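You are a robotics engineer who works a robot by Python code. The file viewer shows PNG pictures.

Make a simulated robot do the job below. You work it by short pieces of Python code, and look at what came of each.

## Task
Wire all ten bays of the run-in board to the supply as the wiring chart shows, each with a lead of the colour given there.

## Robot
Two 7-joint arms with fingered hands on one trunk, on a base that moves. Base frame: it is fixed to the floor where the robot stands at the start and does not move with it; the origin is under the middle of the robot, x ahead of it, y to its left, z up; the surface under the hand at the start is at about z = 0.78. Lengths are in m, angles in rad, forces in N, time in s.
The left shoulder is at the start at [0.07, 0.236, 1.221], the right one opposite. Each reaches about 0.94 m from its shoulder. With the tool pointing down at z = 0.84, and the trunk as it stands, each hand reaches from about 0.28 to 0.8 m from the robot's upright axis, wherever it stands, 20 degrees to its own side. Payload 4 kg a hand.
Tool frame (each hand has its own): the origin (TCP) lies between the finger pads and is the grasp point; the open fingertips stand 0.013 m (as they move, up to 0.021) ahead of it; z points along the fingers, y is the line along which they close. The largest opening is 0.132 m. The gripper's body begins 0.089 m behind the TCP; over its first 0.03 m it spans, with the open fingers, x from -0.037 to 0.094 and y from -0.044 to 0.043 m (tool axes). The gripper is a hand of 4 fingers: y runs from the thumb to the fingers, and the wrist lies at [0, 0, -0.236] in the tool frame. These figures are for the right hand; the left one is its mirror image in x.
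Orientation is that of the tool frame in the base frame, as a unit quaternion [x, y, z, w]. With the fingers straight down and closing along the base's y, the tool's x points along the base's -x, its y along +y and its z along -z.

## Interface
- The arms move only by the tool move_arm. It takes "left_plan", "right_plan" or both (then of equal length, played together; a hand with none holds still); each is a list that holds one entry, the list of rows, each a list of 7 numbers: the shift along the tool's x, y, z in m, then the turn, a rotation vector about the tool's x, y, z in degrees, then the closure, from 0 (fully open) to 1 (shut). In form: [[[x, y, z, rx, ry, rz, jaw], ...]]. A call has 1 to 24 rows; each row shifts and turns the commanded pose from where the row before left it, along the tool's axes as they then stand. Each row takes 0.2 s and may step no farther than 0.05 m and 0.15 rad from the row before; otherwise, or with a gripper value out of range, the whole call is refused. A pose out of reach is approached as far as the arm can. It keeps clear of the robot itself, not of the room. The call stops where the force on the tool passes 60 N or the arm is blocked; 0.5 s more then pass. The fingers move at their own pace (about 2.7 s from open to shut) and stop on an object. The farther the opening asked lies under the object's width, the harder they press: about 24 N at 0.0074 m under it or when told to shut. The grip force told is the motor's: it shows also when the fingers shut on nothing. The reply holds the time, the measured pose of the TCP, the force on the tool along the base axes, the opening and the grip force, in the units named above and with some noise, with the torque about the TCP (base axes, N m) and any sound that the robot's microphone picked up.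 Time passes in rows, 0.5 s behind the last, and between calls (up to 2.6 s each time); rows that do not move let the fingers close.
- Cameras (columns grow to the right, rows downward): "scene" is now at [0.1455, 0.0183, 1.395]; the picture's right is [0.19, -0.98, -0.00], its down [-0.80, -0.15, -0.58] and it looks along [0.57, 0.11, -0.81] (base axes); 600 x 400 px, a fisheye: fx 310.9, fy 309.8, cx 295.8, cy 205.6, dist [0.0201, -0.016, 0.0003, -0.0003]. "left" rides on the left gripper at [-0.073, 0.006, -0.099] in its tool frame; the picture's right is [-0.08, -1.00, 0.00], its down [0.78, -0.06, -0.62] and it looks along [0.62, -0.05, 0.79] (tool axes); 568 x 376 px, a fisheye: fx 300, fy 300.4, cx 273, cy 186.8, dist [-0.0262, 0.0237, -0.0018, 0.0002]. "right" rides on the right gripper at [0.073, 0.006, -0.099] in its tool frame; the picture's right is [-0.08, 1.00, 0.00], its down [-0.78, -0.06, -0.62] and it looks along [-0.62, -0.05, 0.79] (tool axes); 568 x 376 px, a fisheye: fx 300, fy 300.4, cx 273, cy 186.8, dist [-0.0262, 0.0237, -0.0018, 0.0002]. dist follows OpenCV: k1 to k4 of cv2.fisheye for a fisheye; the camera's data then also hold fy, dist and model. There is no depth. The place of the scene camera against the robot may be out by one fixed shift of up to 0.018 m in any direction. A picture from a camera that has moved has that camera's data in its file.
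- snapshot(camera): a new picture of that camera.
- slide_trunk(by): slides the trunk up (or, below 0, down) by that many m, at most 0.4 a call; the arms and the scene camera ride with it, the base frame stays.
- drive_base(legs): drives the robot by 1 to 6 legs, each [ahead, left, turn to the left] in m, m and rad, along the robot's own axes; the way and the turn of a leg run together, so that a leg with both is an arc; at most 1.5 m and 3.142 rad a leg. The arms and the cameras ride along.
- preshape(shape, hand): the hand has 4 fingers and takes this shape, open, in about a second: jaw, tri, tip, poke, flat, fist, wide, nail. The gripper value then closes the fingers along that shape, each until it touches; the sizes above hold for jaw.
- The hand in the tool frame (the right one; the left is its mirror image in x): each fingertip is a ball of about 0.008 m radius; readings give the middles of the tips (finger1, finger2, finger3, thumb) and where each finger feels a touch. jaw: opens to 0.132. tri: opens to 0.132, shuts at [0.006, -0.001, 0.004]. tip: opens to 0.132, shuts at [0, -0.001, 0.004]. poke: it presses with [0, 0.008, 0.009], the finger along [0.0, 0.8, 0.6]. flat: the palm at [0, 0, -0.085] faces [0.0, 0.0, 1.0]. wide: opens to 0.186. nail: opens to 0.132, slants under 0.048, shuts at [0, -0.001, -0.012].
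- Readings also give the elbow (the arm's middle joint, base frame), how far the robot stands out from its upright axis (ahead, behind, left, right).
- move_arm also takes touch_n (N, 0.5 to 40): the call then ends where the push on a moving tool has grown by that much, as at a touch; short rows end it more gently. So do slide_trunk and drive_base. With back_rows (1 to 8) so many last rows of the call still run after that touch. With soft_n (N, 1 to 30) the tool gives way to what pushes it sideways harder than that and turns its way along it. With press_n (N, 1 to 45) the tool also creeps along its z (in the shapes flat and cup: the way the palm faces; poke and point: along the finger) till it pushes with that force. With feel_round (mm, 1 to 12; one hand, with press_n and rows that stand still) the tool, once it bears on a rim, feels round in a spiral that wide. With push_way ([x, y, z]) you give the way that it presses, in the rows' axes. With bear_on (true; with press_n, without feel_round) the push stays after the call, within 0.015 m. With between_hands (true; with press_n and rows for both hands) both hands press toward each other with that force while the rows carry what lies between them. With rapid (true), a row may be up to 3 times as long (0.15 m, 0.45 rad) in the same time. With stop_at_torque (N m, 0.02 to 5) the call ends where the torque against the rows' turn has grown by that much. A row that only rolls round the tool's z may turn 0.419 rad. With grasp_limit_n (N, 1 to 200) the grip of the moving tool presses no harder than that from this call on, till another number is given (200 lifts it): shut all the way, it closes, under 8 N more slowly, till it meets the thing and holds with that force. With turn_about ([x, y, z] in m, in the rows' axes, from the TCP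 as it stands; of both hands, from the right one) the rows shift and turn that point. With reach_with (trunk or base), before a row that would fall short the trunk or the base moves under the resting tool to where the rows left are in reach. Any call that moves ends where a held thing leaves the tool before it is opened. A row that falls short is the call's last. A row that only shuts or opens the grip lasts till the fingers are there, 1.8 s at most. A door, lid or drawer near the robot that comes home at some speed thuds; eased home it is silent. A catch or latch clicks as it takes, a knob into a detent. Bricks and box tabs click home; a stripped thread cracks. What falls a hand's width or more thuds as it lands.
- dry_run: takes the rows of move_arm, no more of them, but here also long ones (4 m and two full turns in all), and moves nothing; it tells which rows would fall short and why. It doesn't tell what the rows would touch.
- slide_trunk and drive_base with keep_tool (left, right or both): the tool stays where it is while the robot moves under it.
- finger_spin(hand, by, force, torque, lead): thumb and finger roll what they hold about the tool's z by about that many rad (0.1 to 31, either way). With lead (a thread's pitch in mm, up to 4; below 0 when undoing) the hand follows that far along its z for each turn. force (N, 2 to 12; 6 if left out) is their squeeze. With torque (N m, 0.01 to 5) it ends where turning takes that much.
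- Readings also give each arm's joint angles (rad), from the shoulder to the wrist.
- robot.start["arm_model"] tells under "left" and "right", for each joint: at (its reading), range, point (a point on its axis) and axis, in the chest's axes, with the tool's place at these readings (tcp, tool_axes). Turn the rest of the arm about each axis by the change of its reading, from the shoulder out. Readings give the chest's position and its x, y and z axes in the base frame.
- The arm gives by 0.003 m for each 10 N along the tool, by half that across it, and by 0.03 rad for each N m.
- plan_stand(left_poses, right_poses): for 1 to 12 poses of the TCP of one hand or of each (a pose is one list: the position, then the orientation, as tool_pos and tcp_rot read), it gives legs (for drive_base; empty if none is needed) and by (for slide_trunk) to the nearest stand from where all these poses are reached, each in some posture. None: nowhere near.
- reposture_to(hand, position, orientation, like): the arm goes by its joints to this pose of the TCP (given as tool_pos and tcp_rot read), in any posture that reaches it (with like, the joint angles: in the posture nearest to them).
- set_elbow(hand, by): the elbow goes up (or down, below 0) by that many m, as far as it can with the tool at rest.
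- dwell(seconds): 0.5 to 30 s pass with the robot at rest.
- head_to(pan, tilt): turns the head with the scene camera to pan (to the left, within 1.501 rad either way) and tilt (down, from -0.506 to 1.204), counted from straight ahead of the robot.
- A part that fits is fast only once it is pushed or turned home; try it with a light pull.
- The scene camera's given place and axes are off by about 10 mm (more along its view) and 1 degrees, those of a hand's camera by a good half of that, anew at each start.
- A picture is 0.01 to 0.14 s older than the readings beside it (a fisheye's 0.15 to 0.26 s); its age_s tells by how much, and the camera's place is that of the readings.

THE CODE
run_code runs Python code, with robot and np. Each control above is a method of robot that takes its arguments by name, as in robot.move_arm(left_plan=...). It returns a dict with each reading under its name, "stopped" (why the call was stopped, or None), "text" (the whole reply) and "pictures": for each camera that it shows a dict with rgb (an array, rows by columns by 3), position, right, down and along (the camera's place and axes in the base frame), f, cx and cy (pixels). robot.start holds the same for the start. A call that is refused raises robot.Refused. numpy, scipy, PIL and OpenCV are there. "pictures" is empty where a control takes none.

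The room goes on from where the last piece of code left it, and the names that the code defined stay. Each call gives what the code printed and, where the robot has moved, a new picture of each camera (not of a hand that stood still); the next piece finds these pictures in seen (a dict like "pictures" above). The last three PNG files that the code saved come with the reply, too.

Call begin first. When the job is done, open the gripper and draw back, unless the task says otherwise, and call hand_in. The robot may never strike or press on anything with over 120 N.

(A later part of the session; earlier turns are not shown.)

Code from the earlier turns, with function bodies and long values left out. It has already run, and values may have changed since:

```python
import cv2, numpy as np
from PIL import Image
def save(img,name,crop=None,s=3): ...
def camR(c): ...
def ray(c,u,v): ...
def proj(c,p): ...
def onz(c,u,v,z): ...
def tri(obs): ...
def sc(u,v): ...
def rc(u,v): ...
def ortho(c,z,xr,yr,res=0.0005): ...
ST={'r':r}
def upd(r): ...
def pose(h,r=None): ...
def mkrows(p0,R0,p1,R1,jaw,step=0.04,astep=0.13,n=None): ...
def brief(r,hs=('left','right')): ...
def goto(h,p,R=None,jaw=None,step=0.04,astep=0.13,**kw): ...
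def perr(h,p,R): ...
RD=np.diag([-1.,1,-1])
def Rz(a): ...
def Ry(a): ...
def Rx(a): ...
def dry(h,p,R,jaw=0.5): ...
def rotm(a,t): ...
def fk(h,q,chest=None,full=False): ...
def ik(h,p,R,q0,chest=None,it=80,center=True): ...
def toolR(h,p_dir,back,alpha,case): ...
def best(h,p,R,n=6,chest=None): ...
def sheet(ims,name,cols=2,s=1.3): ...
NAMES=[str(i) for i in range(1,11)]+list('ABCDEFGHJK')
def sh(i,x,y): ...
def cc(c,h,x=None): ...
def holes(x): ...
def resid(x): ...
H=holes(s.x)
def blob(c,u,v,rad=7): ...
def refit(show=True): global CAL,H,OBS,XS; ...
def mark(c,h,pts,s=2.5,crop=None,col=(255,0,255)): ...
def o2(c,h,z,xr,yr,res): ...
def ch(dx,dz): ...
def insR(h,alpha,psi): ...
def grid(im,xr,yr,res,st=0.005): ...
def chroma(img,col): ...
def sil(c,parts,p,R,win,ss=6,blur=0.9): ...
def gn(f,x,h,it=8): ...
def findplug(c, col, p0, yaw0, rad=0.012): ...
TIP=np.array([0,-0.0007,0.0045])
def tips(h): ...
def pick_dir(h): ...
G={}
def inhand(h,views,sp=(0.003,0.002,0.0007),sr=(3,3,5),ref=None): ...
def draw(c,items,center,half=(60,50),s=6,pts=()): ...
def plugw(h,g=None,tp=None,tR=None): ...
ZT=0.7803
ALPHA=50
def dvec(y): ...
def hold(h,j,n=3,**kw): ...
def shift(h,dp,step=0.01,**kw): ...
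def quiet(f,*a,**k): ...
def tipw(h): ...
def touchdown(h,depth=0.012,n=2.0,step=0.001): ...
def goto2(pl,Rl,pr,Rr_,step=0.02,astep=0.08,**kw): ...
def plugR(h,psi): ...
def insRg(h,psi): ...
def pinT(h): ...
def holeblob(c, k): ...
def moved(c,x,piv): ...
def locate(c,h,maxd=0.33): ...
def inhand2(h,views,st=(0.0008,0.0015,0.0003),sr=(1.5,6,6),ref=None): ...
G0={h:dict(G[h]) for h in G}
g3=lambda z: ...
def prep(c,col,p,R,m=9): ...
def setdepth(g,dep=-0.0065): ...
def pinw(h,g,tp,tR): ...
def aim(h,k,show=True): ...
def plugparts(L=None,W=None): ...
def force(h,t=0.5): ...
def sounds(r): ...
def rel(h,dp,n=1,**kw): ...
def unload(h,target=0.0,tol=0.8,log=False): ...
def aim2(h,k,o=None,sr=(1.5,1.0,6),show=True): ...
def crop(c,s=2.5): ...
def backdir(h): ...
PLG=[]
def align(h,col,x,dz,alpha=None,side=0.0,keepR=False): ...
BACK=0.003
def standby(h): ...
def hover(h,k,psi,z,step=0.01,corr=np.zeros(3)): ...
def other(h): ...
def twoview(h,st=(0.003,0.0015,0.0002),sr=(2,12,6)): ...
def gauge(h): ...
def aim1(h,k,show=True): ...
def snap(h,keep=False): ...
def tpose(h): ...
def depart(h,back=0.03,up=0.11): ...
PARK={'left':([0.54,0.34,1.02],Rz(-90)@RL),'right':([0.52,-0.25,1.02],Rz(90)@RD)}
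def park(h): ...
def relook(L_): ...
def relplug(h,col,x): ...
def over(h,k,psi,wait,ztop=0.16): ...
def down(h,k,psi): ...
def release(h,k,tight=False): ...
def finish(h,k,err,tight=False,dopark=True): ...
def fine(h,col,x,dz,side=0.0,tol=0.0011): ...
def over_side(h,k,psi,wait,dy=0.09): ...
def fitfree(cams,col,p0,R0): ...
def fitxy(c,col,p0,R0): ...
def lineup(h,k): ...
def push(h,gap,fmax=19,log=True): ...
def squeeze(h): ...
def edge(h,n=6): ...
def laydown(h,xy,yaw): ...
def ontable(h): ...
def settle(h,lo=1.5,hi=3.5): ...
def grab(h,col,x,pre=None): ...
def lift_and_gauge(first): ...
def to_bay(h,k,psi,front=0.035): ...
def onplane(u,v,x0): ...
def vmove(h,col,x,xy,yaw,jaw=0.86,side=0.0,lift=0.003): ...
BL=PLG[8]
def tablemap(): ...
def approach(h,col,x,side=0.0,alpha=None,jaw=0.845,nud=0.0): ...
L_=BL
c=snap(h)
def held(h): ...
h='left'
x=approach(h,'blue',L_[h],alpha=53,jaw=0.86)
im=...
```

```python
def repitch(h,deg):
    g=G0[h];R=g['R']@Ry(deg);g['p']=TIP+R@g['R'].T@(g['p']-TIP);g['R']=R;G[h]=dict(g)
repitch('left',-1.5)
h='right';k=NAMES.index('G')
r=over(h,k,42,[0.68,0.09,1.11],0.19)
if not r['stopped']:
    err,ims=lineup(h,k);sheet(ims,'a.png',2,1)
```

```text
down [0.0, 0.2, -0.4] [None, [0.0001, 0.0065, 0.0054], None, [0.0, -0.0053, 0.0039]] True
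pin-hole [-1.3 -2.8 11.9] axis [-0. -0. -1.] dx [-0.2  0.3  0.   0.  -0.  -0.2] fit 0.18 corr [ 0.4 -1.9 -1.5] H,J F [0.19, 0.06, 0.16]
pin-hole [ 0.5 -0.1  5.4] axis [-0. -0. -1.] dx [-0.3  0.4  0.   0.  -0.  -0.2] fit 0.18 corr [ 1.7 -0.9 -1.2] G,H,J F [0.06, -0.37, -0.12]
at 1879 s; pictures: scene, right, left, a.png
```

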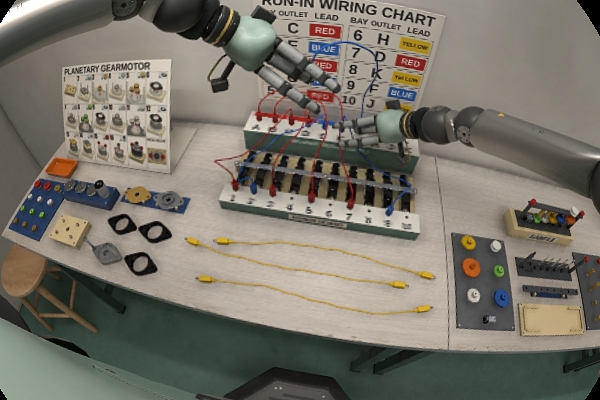

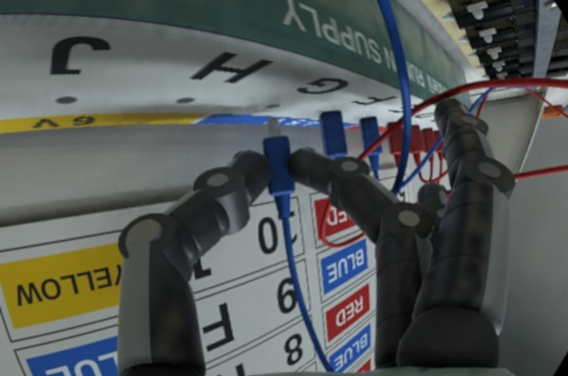

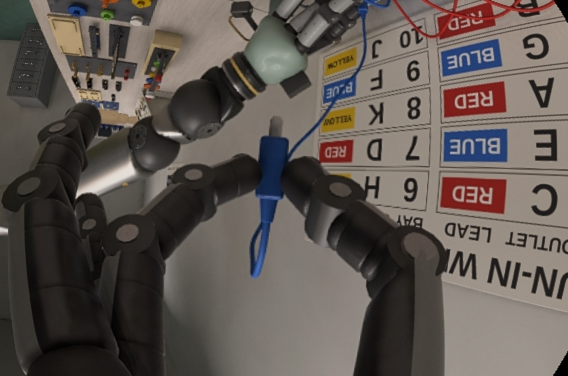

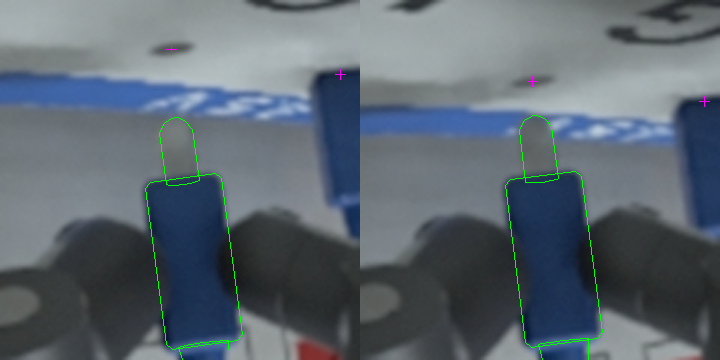

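```python
st,ims=finish(h,k,err);sheet(ims,'a.png',3,1)
def to_bay(h,k,psi,front=0.035):
    Ri=insRg(h,psi);p,R=pose(h)
    r=goto(h,[0.605,(p[1]+H[k][1])/2,1.07],Ri,step=0.02)
    off=np.array([-front,0,0])
    r=goto(h,H[k]+off+[0,0,0.17]-Ri@pinT(h),Ri,step=0.015)
    r=goto(h,H[k]+off+[0,0,0.055]-Ri@pinT(h),Ri,step=0.006,touch_n=3)
    if not r['stopped']: r=goto(h,H[k]+[0,0,0.045]-Ri@pinT(h),Ri,step=0.006,touch_n=3)
    if not r['stopped']: r=down(h,k,psi)
    return r
if st=='seated':
    h='left';k=3
    r=to_bay(h,k,72,0.06)
    if not r['stopped']:
        err,ims=lineup(h,k);sheet(ims,'b.png',2,1)
```

```text
seated 1.6/0.4 1.7/1.9 2.7/3.6 3.1/4.7 5.2/6.2 5.0/7.8 6.0/9.4 6.1/11.1 11.5/8.7 11.7/10.8 11.4/13.6 11.5/14.9 F [-3.2 -2.8 14.9] w 0.0062 g 18.1 [None, [0.0002, 0.0075, 0.0058], None, [0.0004, -0.0041, 0.0032]]
pull test F [-1.1 -0.8 -3.1] rise mm 1.7
depart None [-0.6, -0.5, -1.0] None
down [0.5, -0.3, 0.3] [None, [-0.0001, 0.0048, 0.0036], None, [-0.0001, -0.0073, 0.0033]] True
pin-hole [ 0.8  0.2 12.8] axis [ 0.01  0.   -1.  ] dx [ 0.2 -0.1  0.   0.  -0.  -0.3] fit 0.16 corr [-1.1 -0.2 -0.1] 4 F [-0.28, -0.42, 0.43]
pin-hole [0.2 1.2 5.3] axis [ 0.01  0.01 -1.  ] dx [ 0.1 -0.2  0.   0.  -0.  -0.5] fit 0.16 corr [-0.3 -0.2  0.5] 4 F [0.19, -0.1, 0.33]
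pin-hole [-0.8 -0.4  3.8] axis [ 0.01  0.   -1.  ] dx [-0.  -0.2  0.   0.  -0.  -0.4] fit 0.16 corr [-0.2  0.  -0.3] 4 F [-0.33, 0.04, 0.2]
at 1945 s; pictures: scene, right, left, a.png, b.png
```

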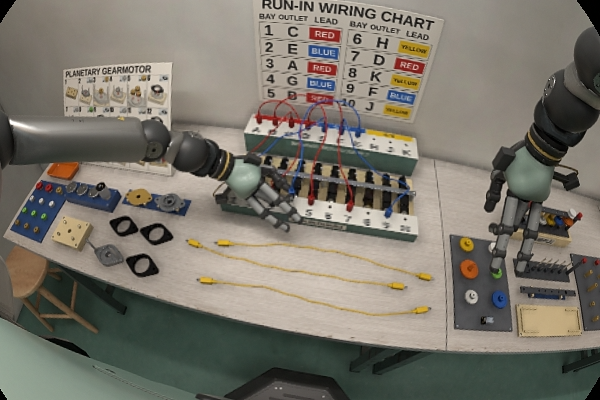

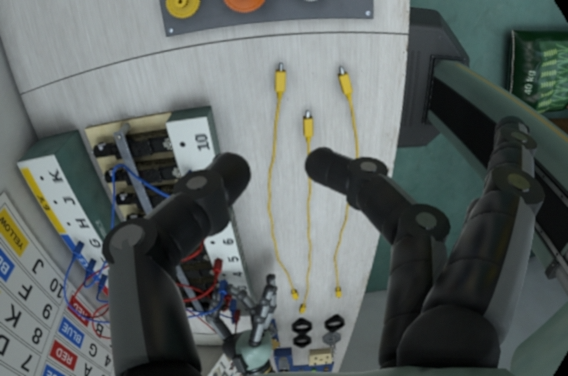

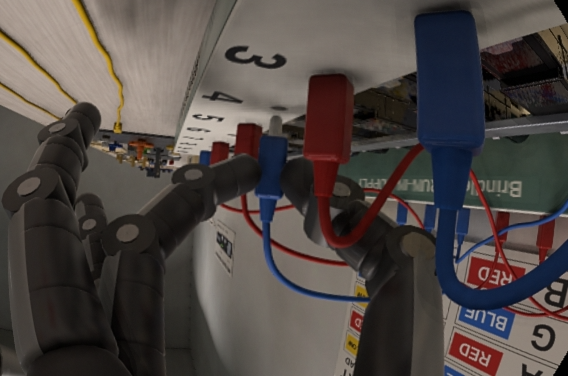

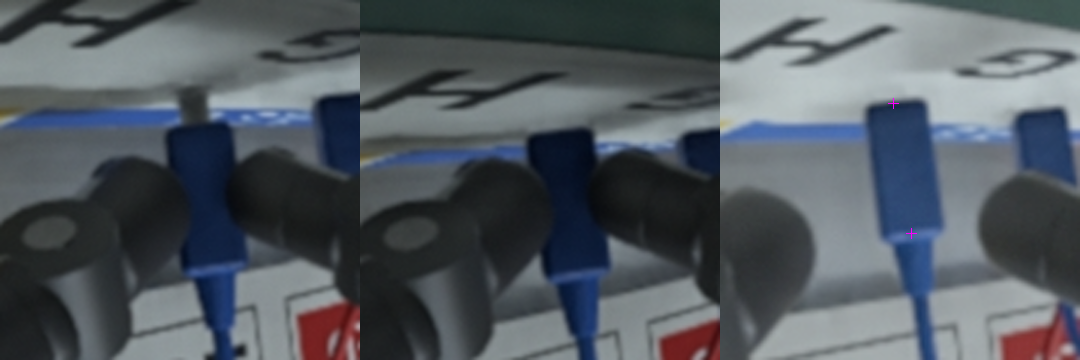

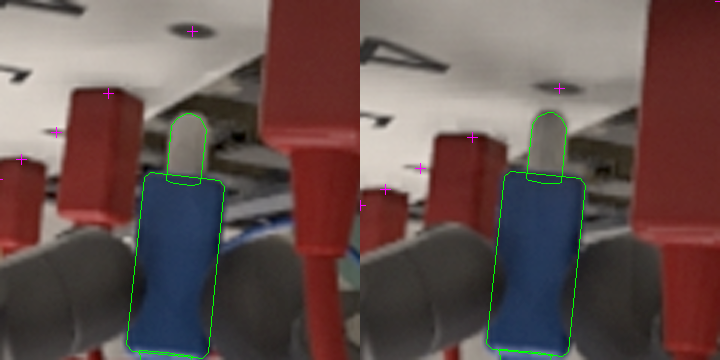

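```python
rel(h,[-err[0]*0.7,-err[1]*0.7,0])
st,ims=push(h,err[2]);print(ST['r'][h+'_ft_torque'])
def leave(h,k,ims,tight=True):
    im,r=release(h,k,tight);ims.append(im)
    if not r['stopped']: r=depart(h,0.03,0.10)
    if not r['stopped']: park(h)
    return r
if st=='seated': leave(h,k,ims)
sheet(ims,'a.png',3,1)
s1=snap('scene');save(s1['rgb'],'c.png',(170,60,450,330),3.5)
```

```text
seated 1.4/0.3 2.4/1.9 3.8/3.2 5.6/3.8 4.4/5.9 6.3/7.1 7.0/9.7 9.4/10.5 9.5/11.3 11.8/9.9 12.0/10.9 12.7/14.8 F [-0.9  1.  14.8] w 0.0095 g 17.9 [None, [-0.0006, 0.0048, 0.0051], None, [-0.0002, -0.0067, 0.0029]]
[-0.06, -0.03, 0.01]
pull test F [ 1.3 -0.2 -2.1] rise mm 2.0
depart None [-0.7, 0.1, -0.2] None
at 1984 s; pictures: scene, left, a.png, c.png
```

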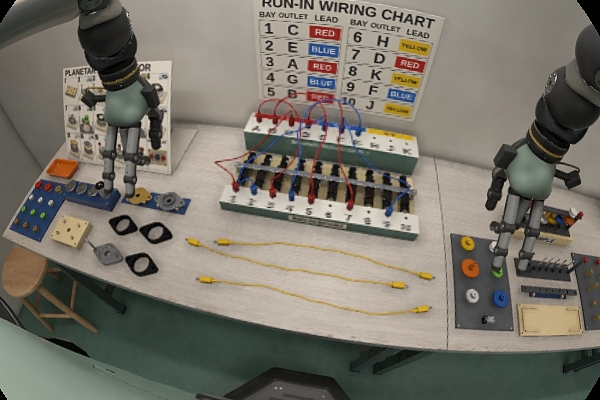

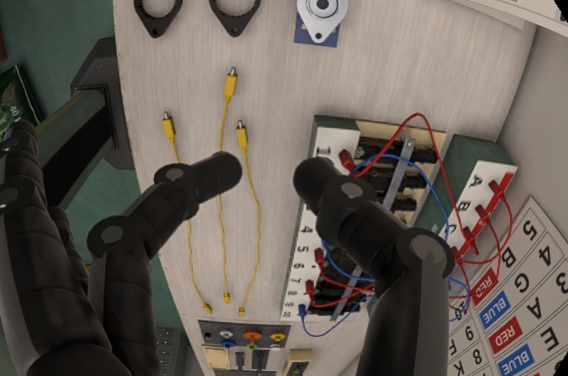

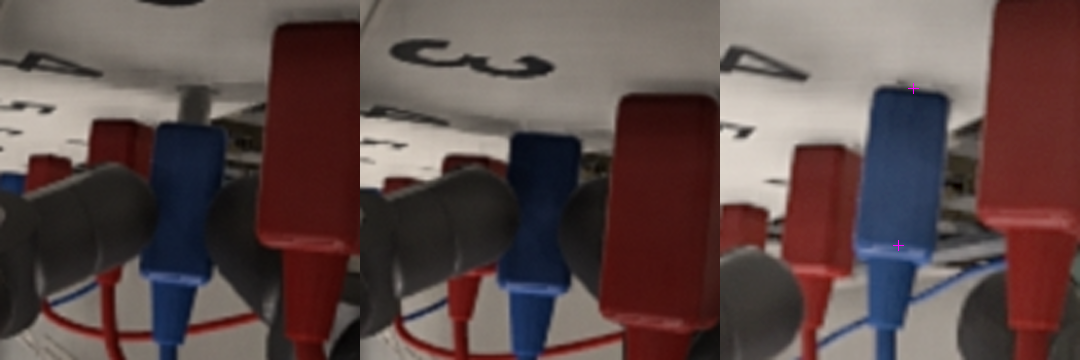

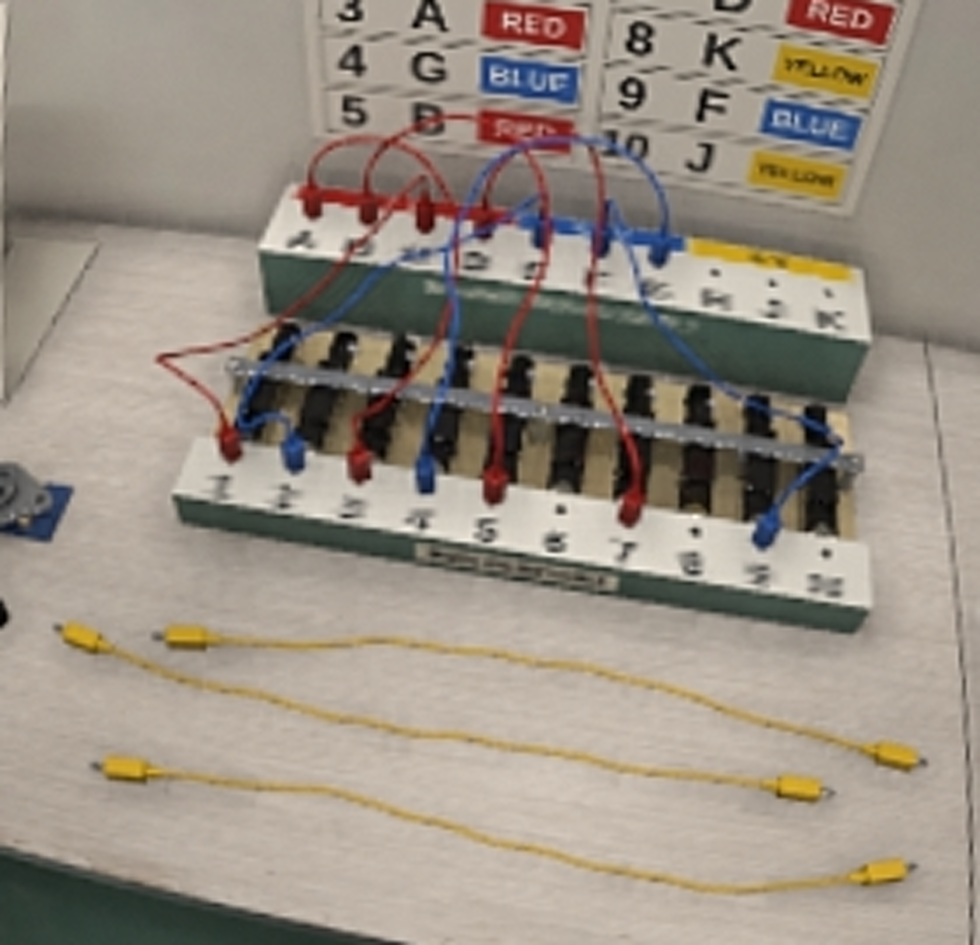

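```python
def relook(L_,rad=0.015):
    for h in('left','right'):
        c=snap(h);x,e=findplug(cc(c,h),L_['col'],L_[h],L_[h][2],rad);print(h,x,round(e,2));L_[h]=x
YA=PLG[1];YA['left']=np.array([0.42,0.24,94.]);YA['right']=np.array([0.437,-0.206,-77.]);L_=YA;relook(L_)
def pickboth(L_,first,a1=52,a2=52,kw1={},kw2={}):
    ims=[]
    for h,al,kw in ((first,a1,kw1),(other(first),a2,kw2)):
        x=approach(h,L_['col'],L_[h],alpha=al,jaw=0.852,**kw)
        if x is None: return False,ims
        ims.append(grab(h,L_['col'],x,pre=0.882))
        if not held(h): return False,ims
        standby(h)
    return held('left') and held('right'),ims
ok,ims=pickboth(L_,'right');sheet(ims,'a.png',2,0.8);print(ok)
```

```text
left [ 0.4194  0.2401 99.9334] 0.24
right [  0.4354  -0.2062 -75.2655] 0.1
touch True [-0.2, 0.4, -0.1] None tips z [0.8177 0.7911 0.7906 0.7918]
2nd [-0.13  0.1   1.61] True [None, None, None, [-0.0055, -0.0204, 0.0149]] pinch z 0.7914
plug rel. to pinch mm [ 3.7 -1.  -5.5] fit 0.08
closed w 0.0078 g 5.6 F [0.83, 0.38, 2.76] [None, [-0.0001, 0.0056, 0.0052], [-0.0215, 0.0778, 0.0021], [-0.0025, -0.0107, 0.0076]]
squeeze 21 w 0.0077 g 9.5 [None, [0.0005, 0.0055, 0.0054], None, [0.0004, -0.0056, 0.0036]]
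inhand [-0.3 -0.8  0.  -0.1 -0.   0.4] 0.1 edge [-0.5  1.4  3.8  3.4]
touch True [0.4, 0.2, 1.7] [None, None, None, [0.0057, -0.022, 0.0145]] tips z [0.8184 0.7917 0.7901 0.7912]
2nd [-0.12  0.29  1.57] True [None, None, None, [0.0053, -0.019, 0.0152]] pinch z 0.7917
plug rel. to pinch mm [ 4.9 -0.1 -5.8] fit 0.09
closed w 0.0085 g 6.4 F [0.59, 0.13, 2.16] [None, [0.0006, 0.0061, 0.005], None, [0.0018, -0.0098, 0.0064]]
squeeze 17 w 0.0076 g 7.7 [None, [0.0002, 0.0061, 0.0057], None, [0.0, -0.0059, 0.0036]]
inhand [-0.   0.3  0.1 -0.  -0.2  0.2] 0.11 edge [0.8 0.9 4.2 2.9]
True
at 2067 s; pictures: scene, right, left, a.png
```

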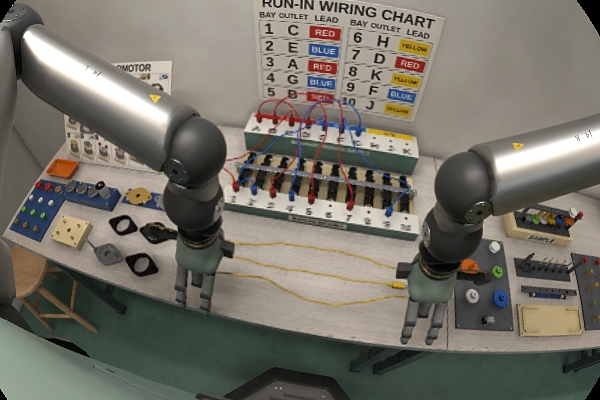

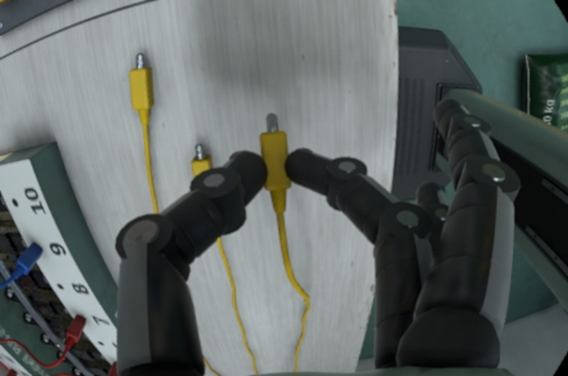

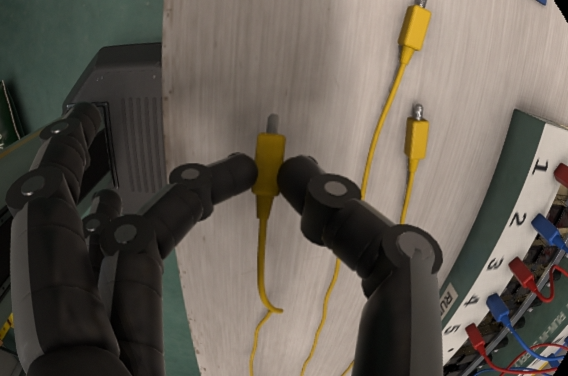

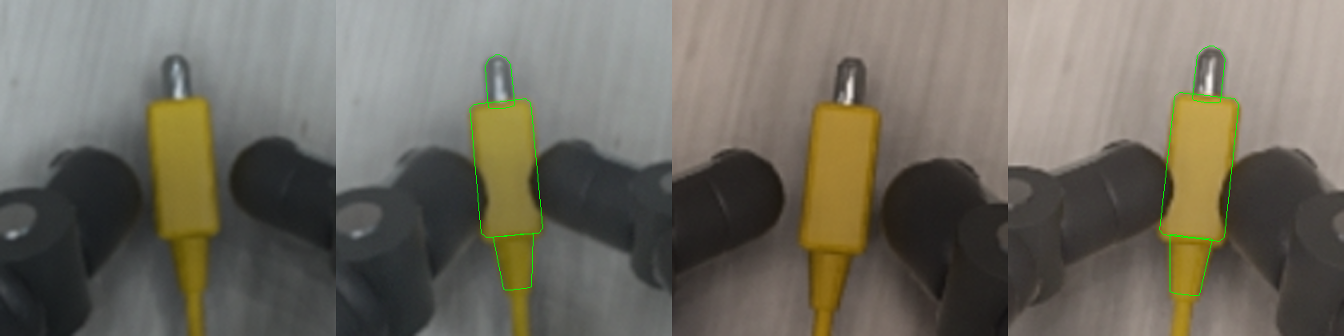

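```python
im=lift_and_gauge('right');Image.fromarray(im).save('b.png')
h='right';k=NAMES.index('H')
r=over(h,k,42,[0.68,0.06,1.11],0.19)
if not r['stopped']:
    err,ims=lineup(h,k);sheet(ims,'a.png',2,1)
```

```text
left twoview [-0.3 -0.   0.1  0.3 -1.1  0.3  3.1  0.1] fit 0.21
right twoview [ 0.2 -0.3  0.   4.9  0.   1.6  1.1  0.6] fit 0.2
down [0.3, -0.9, -0.2] [None, [-0.0004, 0.0054, 0.0056], None, [-0.0005, -0.0069, 0.0043]] True
pin-hole [-0.1 -1.7 12.1] axis [ 0.01 -0.   -1.  ] dx [-0.2 -0.3  0.   0.1  0.   0.9] fit 0.12 corr [ 1.3 -1.  -1.7] H,J,K F [0.07, -0.11, 0.0]
pin-hole [ 0.4 -0.   4.5] axis [ 0.01 -0.   -1.  ] dx [-0.2 -0.3  0.   0.   0.   0.8] fit 0.12 corr [ 1.5 -1.8 -1.8] J,K F [0.01, 0.03, -0.31]
at 2103 s; pictures: scene, right, left, b.png, a.png
```

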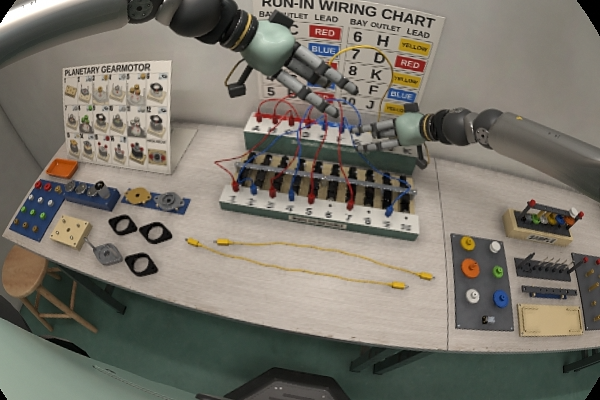

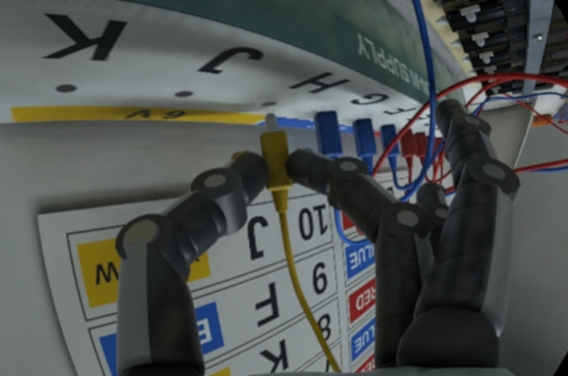

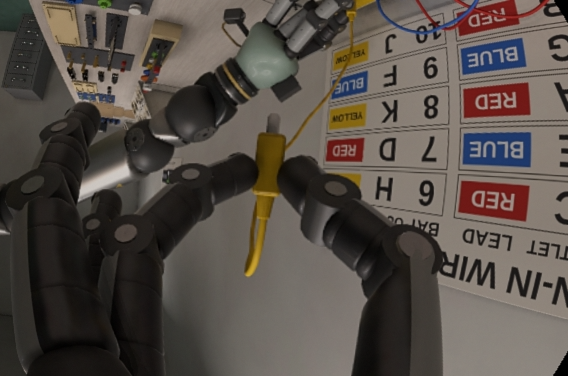

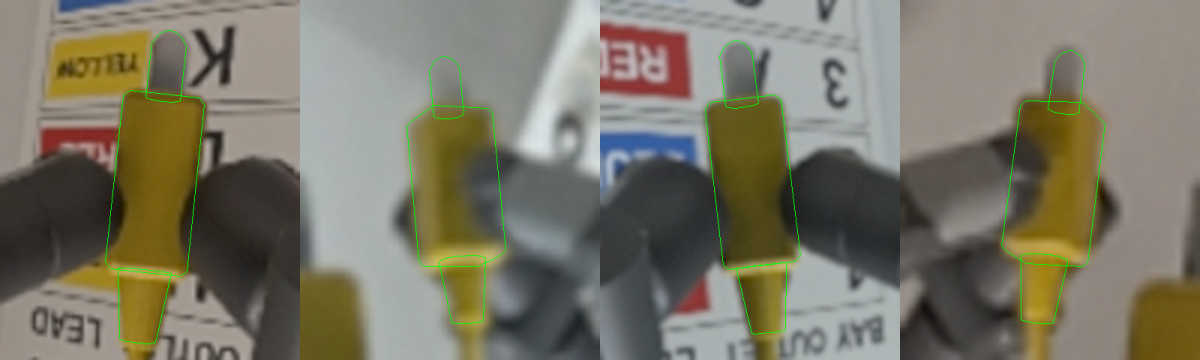

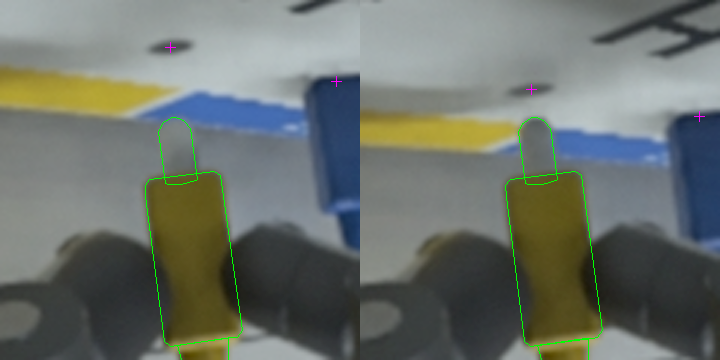

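```python
st,ims=finish(h,k,err);sheet(ims,'a.png',3,1)
if st=='seated':
    h='left';k=5
    r=to_bay(h,k,71,0.06)
    if not r['stopped']:
        err,ims=lineup(h,k);sheet(ims,'b.png',2,1)
```

```text
seated -0.0/0.1 2.4/1.2 2.8/2.9 4.4/4.4 5.4/5.0 6.3/7.7 6.7/8.6 7.3/10.2 11.3/8.5 10.8/10.4 11.0/11.7 13.1/13.3 12.5/15.8 F [-3.5 -2.5 15.8] w 0.0086 g 18.1 [None, [-0.0006, 0.0061, 0.0028], None, [0.0006, -0.0062, 0.0029]]
pull test F [ 1.1 -0.  -1.1] rise mm 1.3
depart None [0.5, 0.1, 1.0] None
down [0.3, -0.8, -0.6] [None, [0.0001, 0.0062, 0.0053], None, [0.0005, -0.0063, 0.0047]] True
pin-hole [ 0.6 -0.3 12.7] axis [-0.01 -0.   -1.  ] dx [ 0.2 -0.2  0.  -0.   0.   0.4] fit 0.14 corr [-0.1 -0.2  0.4] 6 F [-0.11, 0.0, 0.08]
pin-hole [ 0.9 -0.3  5.2] axis [-0.01  0.   -1.  ] dx [ 0.1 -0.1  0.   0.  -0.   0.3] fit 0.13 corr [ 0.6  0.3 -0.2] 6 F [0.13, 0.08, 0.39]
at 2164 s; pictures: scene, right, left, a.png, b.png
```

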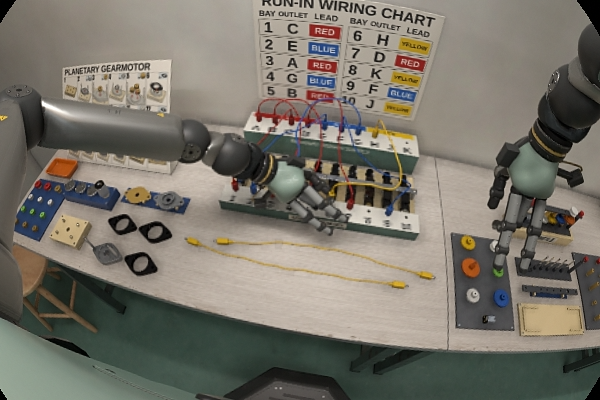

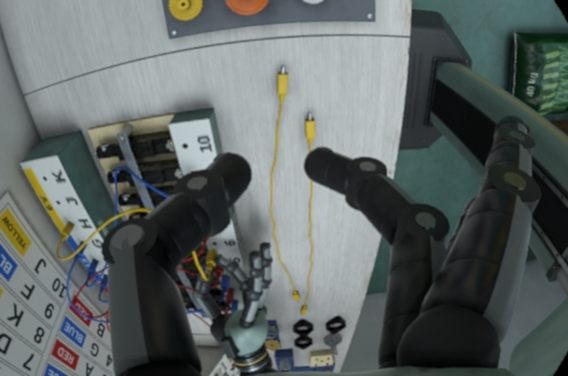

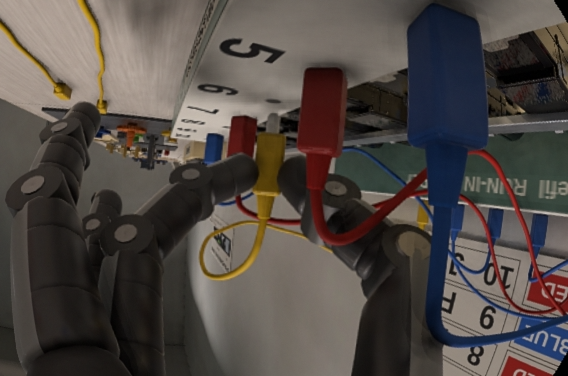

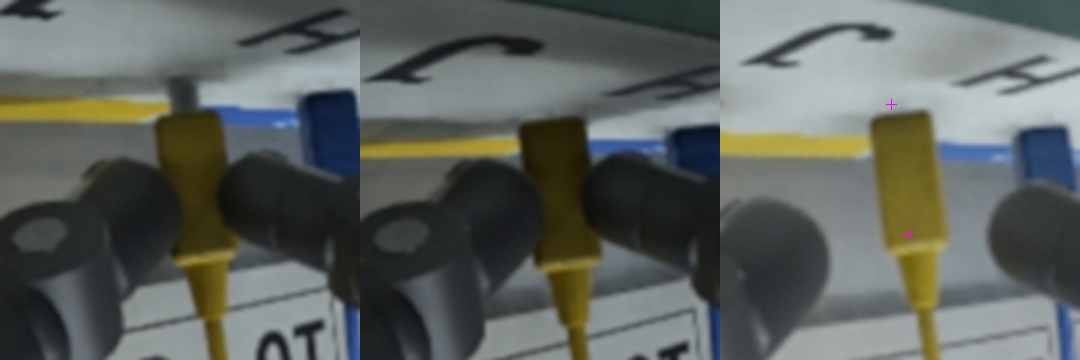

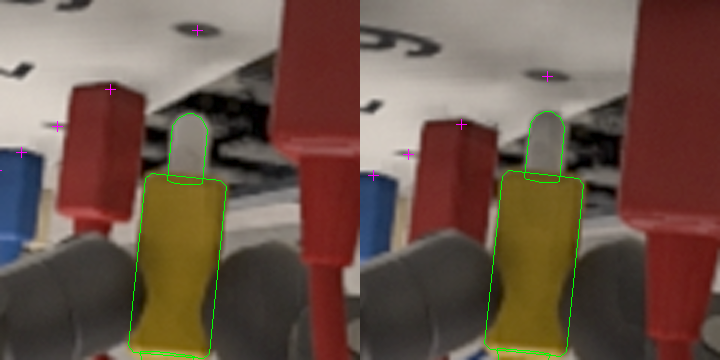

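```python
rel(h,[-err[0]*0.6,-err[1]*0.6,0])
st,ims=push(h,err[2]);print(ST['r'][h+'_ft_torque'])
if st=='seated':
    z_=tpose(h)[0][2];rel(h,[0,0,-0.002]);print(force(h),(z_-tpose(h)[0][2])*1000);ims[-1]=cv2.resize(crop(snap(h)),(360,360))
    leave(h,k,ims)
sheet(ims,'a.png',3,1)
s1=snap('scene');save(s1['rgb'],'c.png',(170,60,450,330),3.5)
```

```text
seated 1.7/0.4 3.3/1.9 5.4/3.3 6.2/4.8 5.7/6.1 7.7/8.4 8.1/9.4 8.7/11.8 10.9/8.9 12.7/10.4 12.0/12.7 13.8/16.9 F [-2.2  1.6 16.9] w 0.0084 g 18.5 [None, [0.0002, 0.0071, 0.0035], None, [0.0002, -0.0052, 0.0027]]
[0.01, -0.02, -0.02]
[-2.14  1.54 19.45] 0.30120820127654824
pull test F [ 0.4 -0.9 -3.3] rise mm 1.9
depart None [0.4, 0.9, 0.2] None
at 2210 s; pictures: scene, left, a.png, c.png
```

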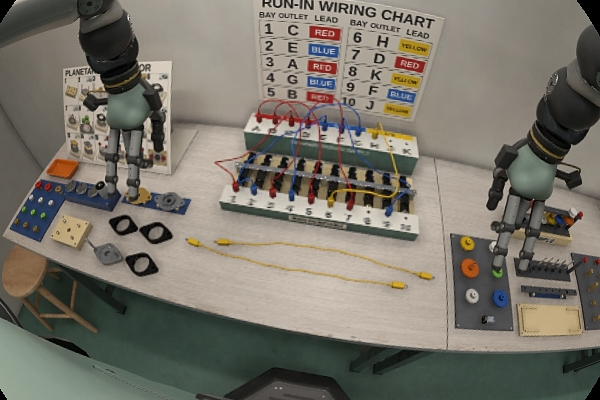

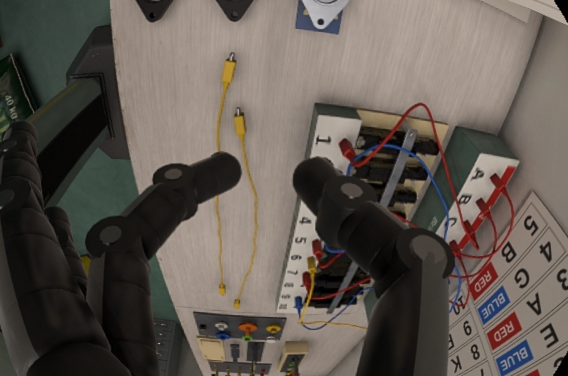

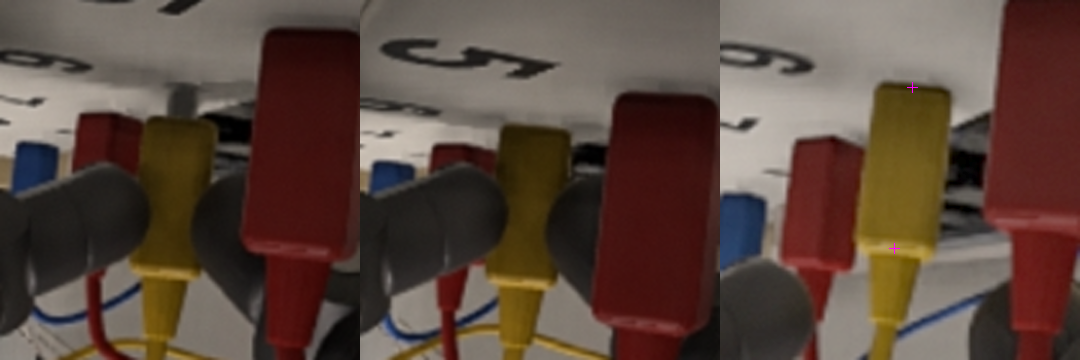

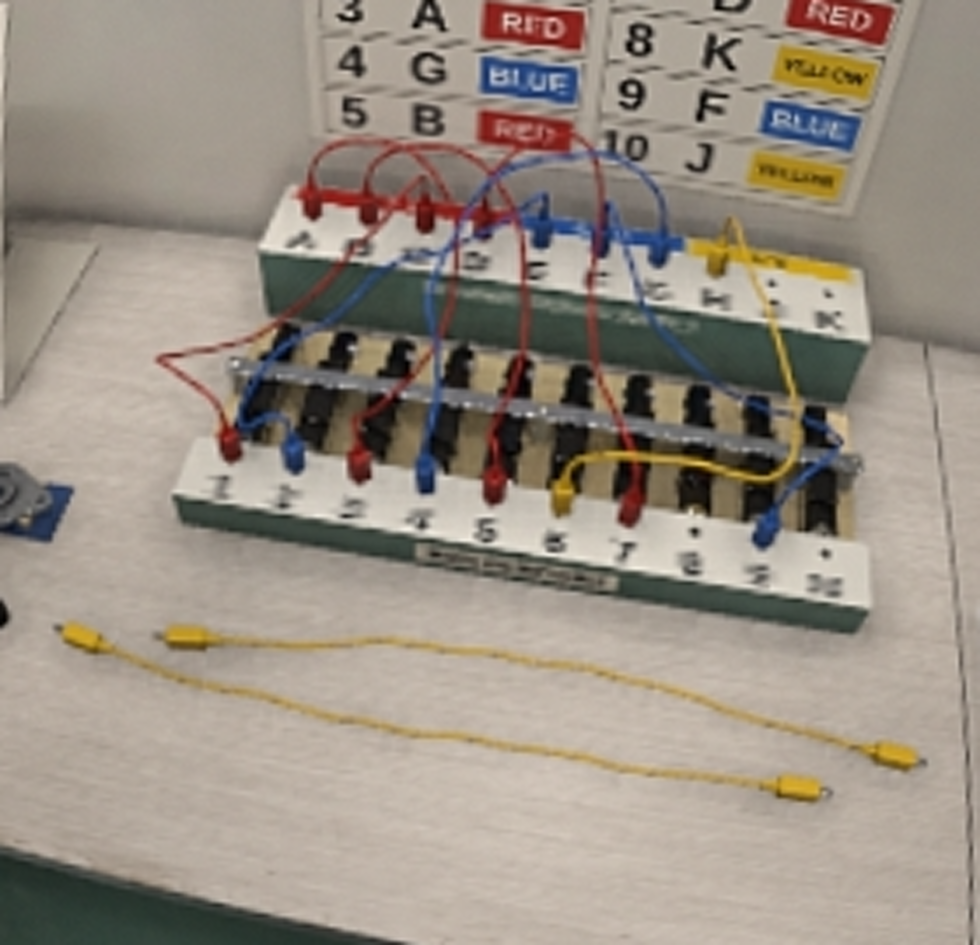

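```python
YB=PLG[4];YB['left']=np.array([0.499,0.298,80.]);YB['right']=np.array([0.484,-0.15,-90.]);L_=YB;relook(L_)
ok,ims=pickboth(L_,'right',53,53);sheet(ims,'a.png',2,0.8);print(ok)
```

```text
left [ 0.4997  0.2983 80.7528] 0.12
right [  0.4851  -0.1502 -90.6598] 0.12
touch True [-0.1, -0.7, 0.0] None tips z [0.8191 0.792  0.7902 0.7922]
2nd [-0.38  0.01  2.23] True [None, None, None, [-0.0066, -0.0202, 0.0147]] pinch z 0.792
plug rel. to pinch mm [ 3.8 -1.2 -6.1] fit 0.08
closed w 0.008 g 6.3 F [0.11, 0.14, 2.39] [None, [0.0001, 0.0066, 0.0038], [-0.0272, 0.094, -0.0002], [-0.0011, -0.0073, 0.0057]]
squeeze 21 w 0.0079 g 9.4 [None, [-0.0002, 0.0068, 0.0052], None, [0.0003, -0.0059, 0.0036]]
inhand [-0.3 -0.8  0.  -0.  -0.1  0.3] 0.09 edge [0.1 0.4 4.  3.3]
touch True [-0.8, -0.2, 1.6] [None, None, None, [0.0058, -0.022, 0.0156]] tips z [0.8173 0.7916 0.7918 0.7918]
2nd [-0.46  0.58  2.4 ] True [None, None, None, [0.0068, -0.0201, 0.0152]] pinch z 0.7917
plug rel. to pinch mm [ 3.8  0.1 -5.8] fit 0.08
closed w 0.0061 g 6.1 F [0.25, -0.04, 4.81] [None, [0.0006, 0.0048, 0.0052], [0.0269, 0.0905, 0.001], [0.0011, -0.0082, 0.0058]]
squeeze 21 w 0.0068 g 9.4 [None, [0.0004, 0.0049, 0.0054], None, [-0.0003, -0.0069, 0.0041]]
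inhand [-0.  -0.2  0.1 -0.  -0.1 -0.3] 0.16 edge [ 0.5 -0.5  4.   3. ]
True
at 2290 s; pictures: scene, right, left, a.png
```

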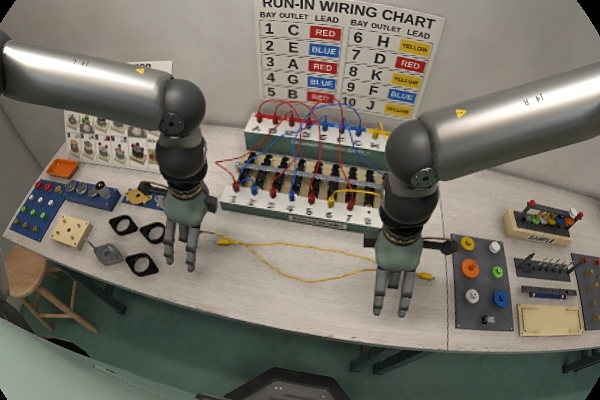

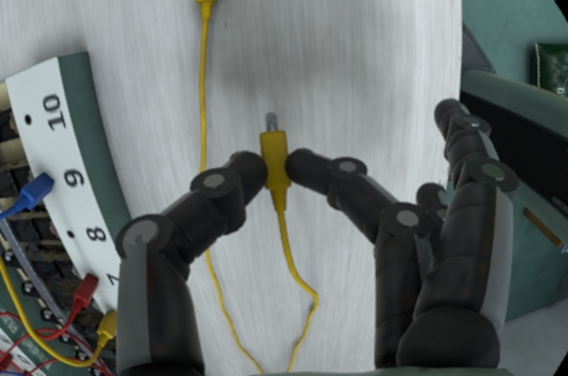

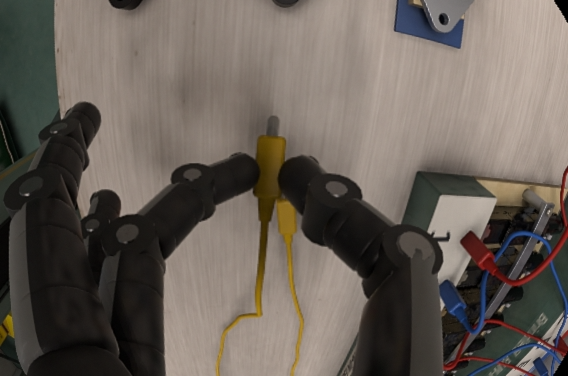

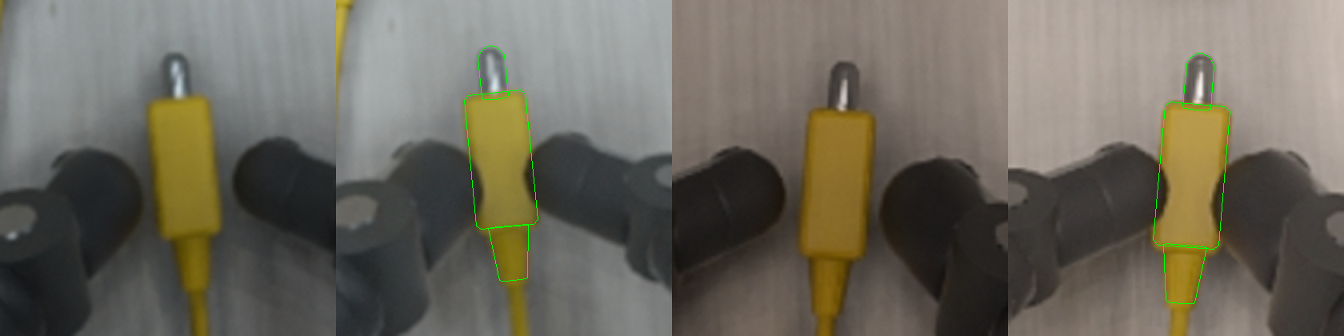

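```python
PARK['right']=([0.50,-0.35,1.04],Rz(90)@RD)
im=lift_and_gauge('right');Image.fromarray(im).save('b.png')
h='right';k=NAMES.index('J')
r=over(h,k,42,[0.68,0.03,1.10],0.19)
if not r['stopped']:
    err,ims=lineup(h,k);sheet(ims,'a.png',2,1)
```

```text
left twoview [-0.5  0.4  0.   0.5 -0.1 -0.9  3.1  1.4] fit 0.2
right twoview [ 0.3 -0.3  0.   4.8 -0.4  1.2 -1.8  2.1] fit 0.21
down [-0.5, 0.4, 0.1] [None, [-0.0005, 0.0061, 0.0047], None, [0.0005, -0.006, 0.0045]] True
pin-hole [ 0.3 -2.8 12.5] axis [ 0.01 -0.01 -1.  ] dx [-0.3 -0.2  0.   0.1 -0.   0.8] fit 0.12 corr [ 0.5 -2.6 -0.3] J,K F [-0.51, -0.29, 0.05]
pin-hole [0.3 0.3 4.6] axis [ 0.01 -0.01 -1.  ] dx [-0.3 -0.2  0.   0.1 -0.   0.8] fit 0.12 corr [ 1.  -2.  -0.8] J,K F [-0.49, 0.06, -0.36]
at 2325 s; pictures: scene, right, left, b.png, a.png
```

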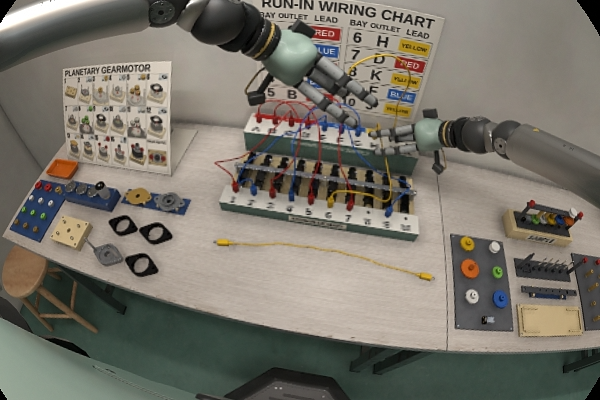

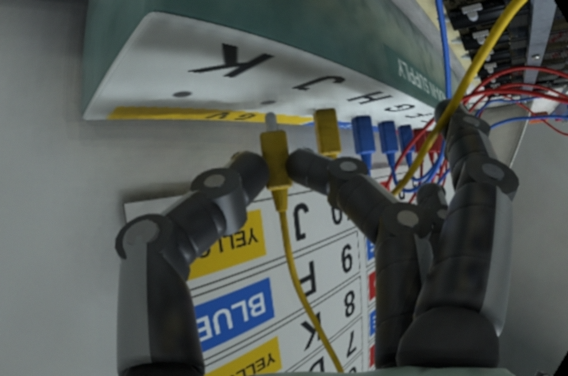

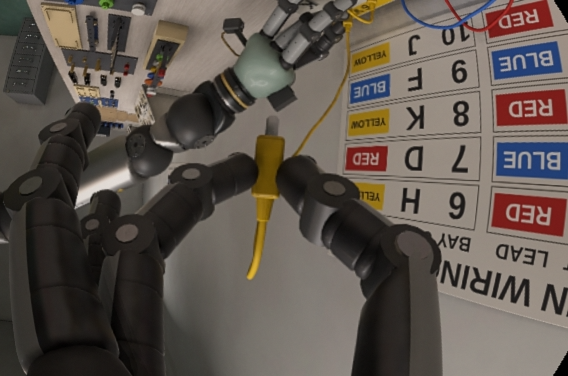

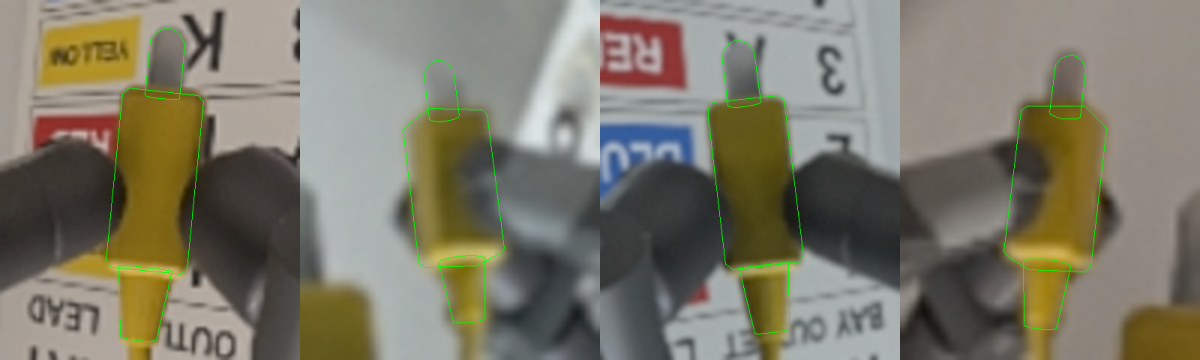

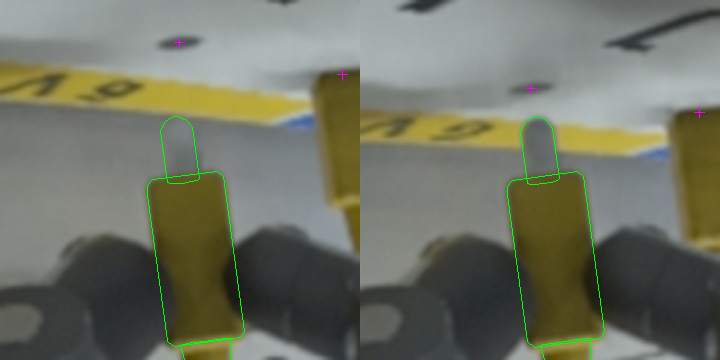

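```python
st,ims=finish(h,k,err);sheet(ims,'a.png',3,1)
if st=='seated':
    h='left';k=9
    r=to_bay(h,k,71,0.06)
    if not r['stopped']:
        err,ims=lineup(h,k);sheet(ims,'b.png',2,1)
```

```text
seated 1.2/0.8 2.5/3.0 2.6/3.6 4.3/5.4 5.2/6.8 5.3/8.9 6.2/10.3 10.3/9.4 10.1/8.5 9.8/11.7 10.1/13.1 11.1/16.6 F [-3.9 -2.2 16.6] w 0.0078 g 18.0 [None, [0.0003, 0.0059, 0.0054], None, [-0.0009, -0.0045, 0.0028]]
pull test F [-0.5 -1.  -1.8] rise mm 1.8
depart None [-0.8, 0.0, -0.3] None
down [0.3, -0.6, 0.2] [None, [0.0001, 0.0047, 0.0048], None, [0.0, -0.0063, 0.0036]] True
pin-hole [ 0.4  0.4 13.5] axis [-0.01  0.   -1.  ] dx [ 0.  -0.4  0.  -0.   0.   1. ] fit 0.23 corr [ 0.1 -0.1  0.4] 10 F [0.34, -0.39, 0.19]
pin-hole [0.  1.4 5.5] axis [-0.  0. -1.] dx [-0.1 -0.3  0.  -0.   0.   0.4] fit 0.22 corr [-1.6  0.4  0.1] 8,10 F [0.25, -0.29, 0.44]
pin-hole [-0.6  0.2  3.9] axis [-0.    0.01 -1.  ] dx [-0.2 -0.2  0.  -0.   0.   0.3] fit 0.18 corr [-0.9  1.5 -0.7] 8,10 F [-0.33, 0.24, 0.24]
at 2394 s; pictures: scene, right, left, a.png, b.png
```

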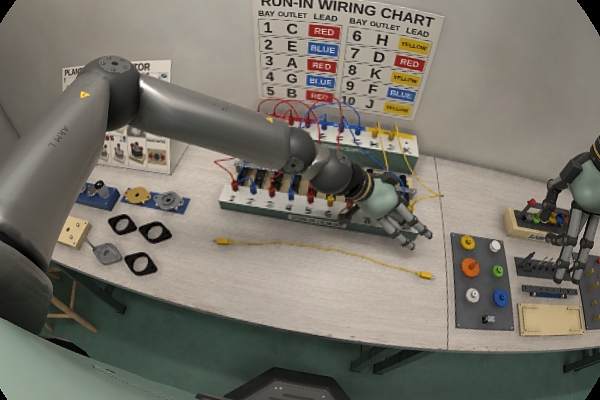

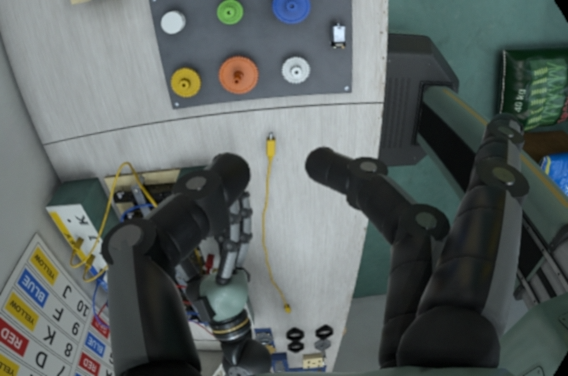

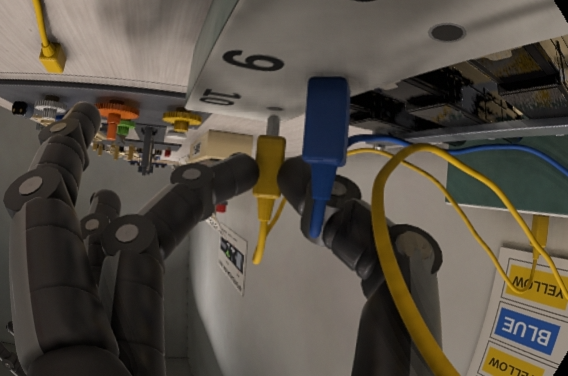

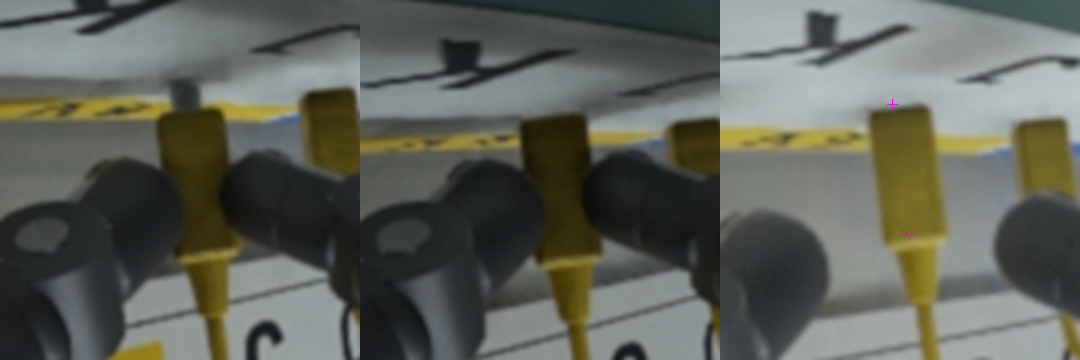

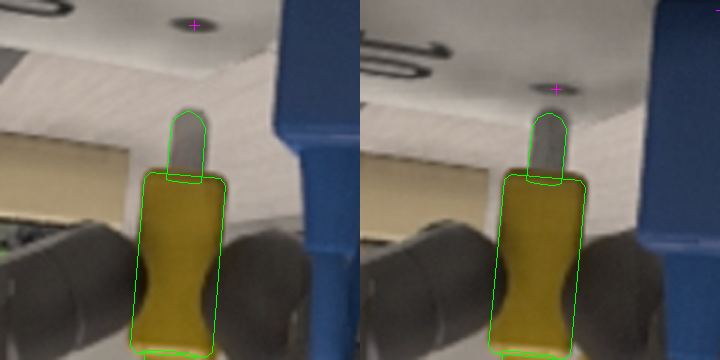

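```python
print(h,k,err)
rel(h,[-err[0]*0.6,-err[1]*0.6,0]); st,ims=push(h,err[2]); print(st)
if st=='seated':
    leave(h,k,ims)
```

```text
left 9 [-0.0006  0.0002  0.0039]
seated 1.9/2.4 2.6/2.7 3.9/4.3 4.4/6.6 4.9/7.3 6.2/10.3 7.2/11.9 9.9/9.1 11.7/11.0 11.7/13.3 12.9/17.1 F [ 0.1  3.  17.1] w 0.0074 g 17.9 [None, [0.0, 0.0063, 0.0041], None, [-0.0001, -0.0068, 0.0026]]
seated
pull test F [ 0.4  0.  -2.7] rise mm 2.6
depart None [0.0, 0.8, 0.2] None
at 2433 s; pictures: scene, left
```

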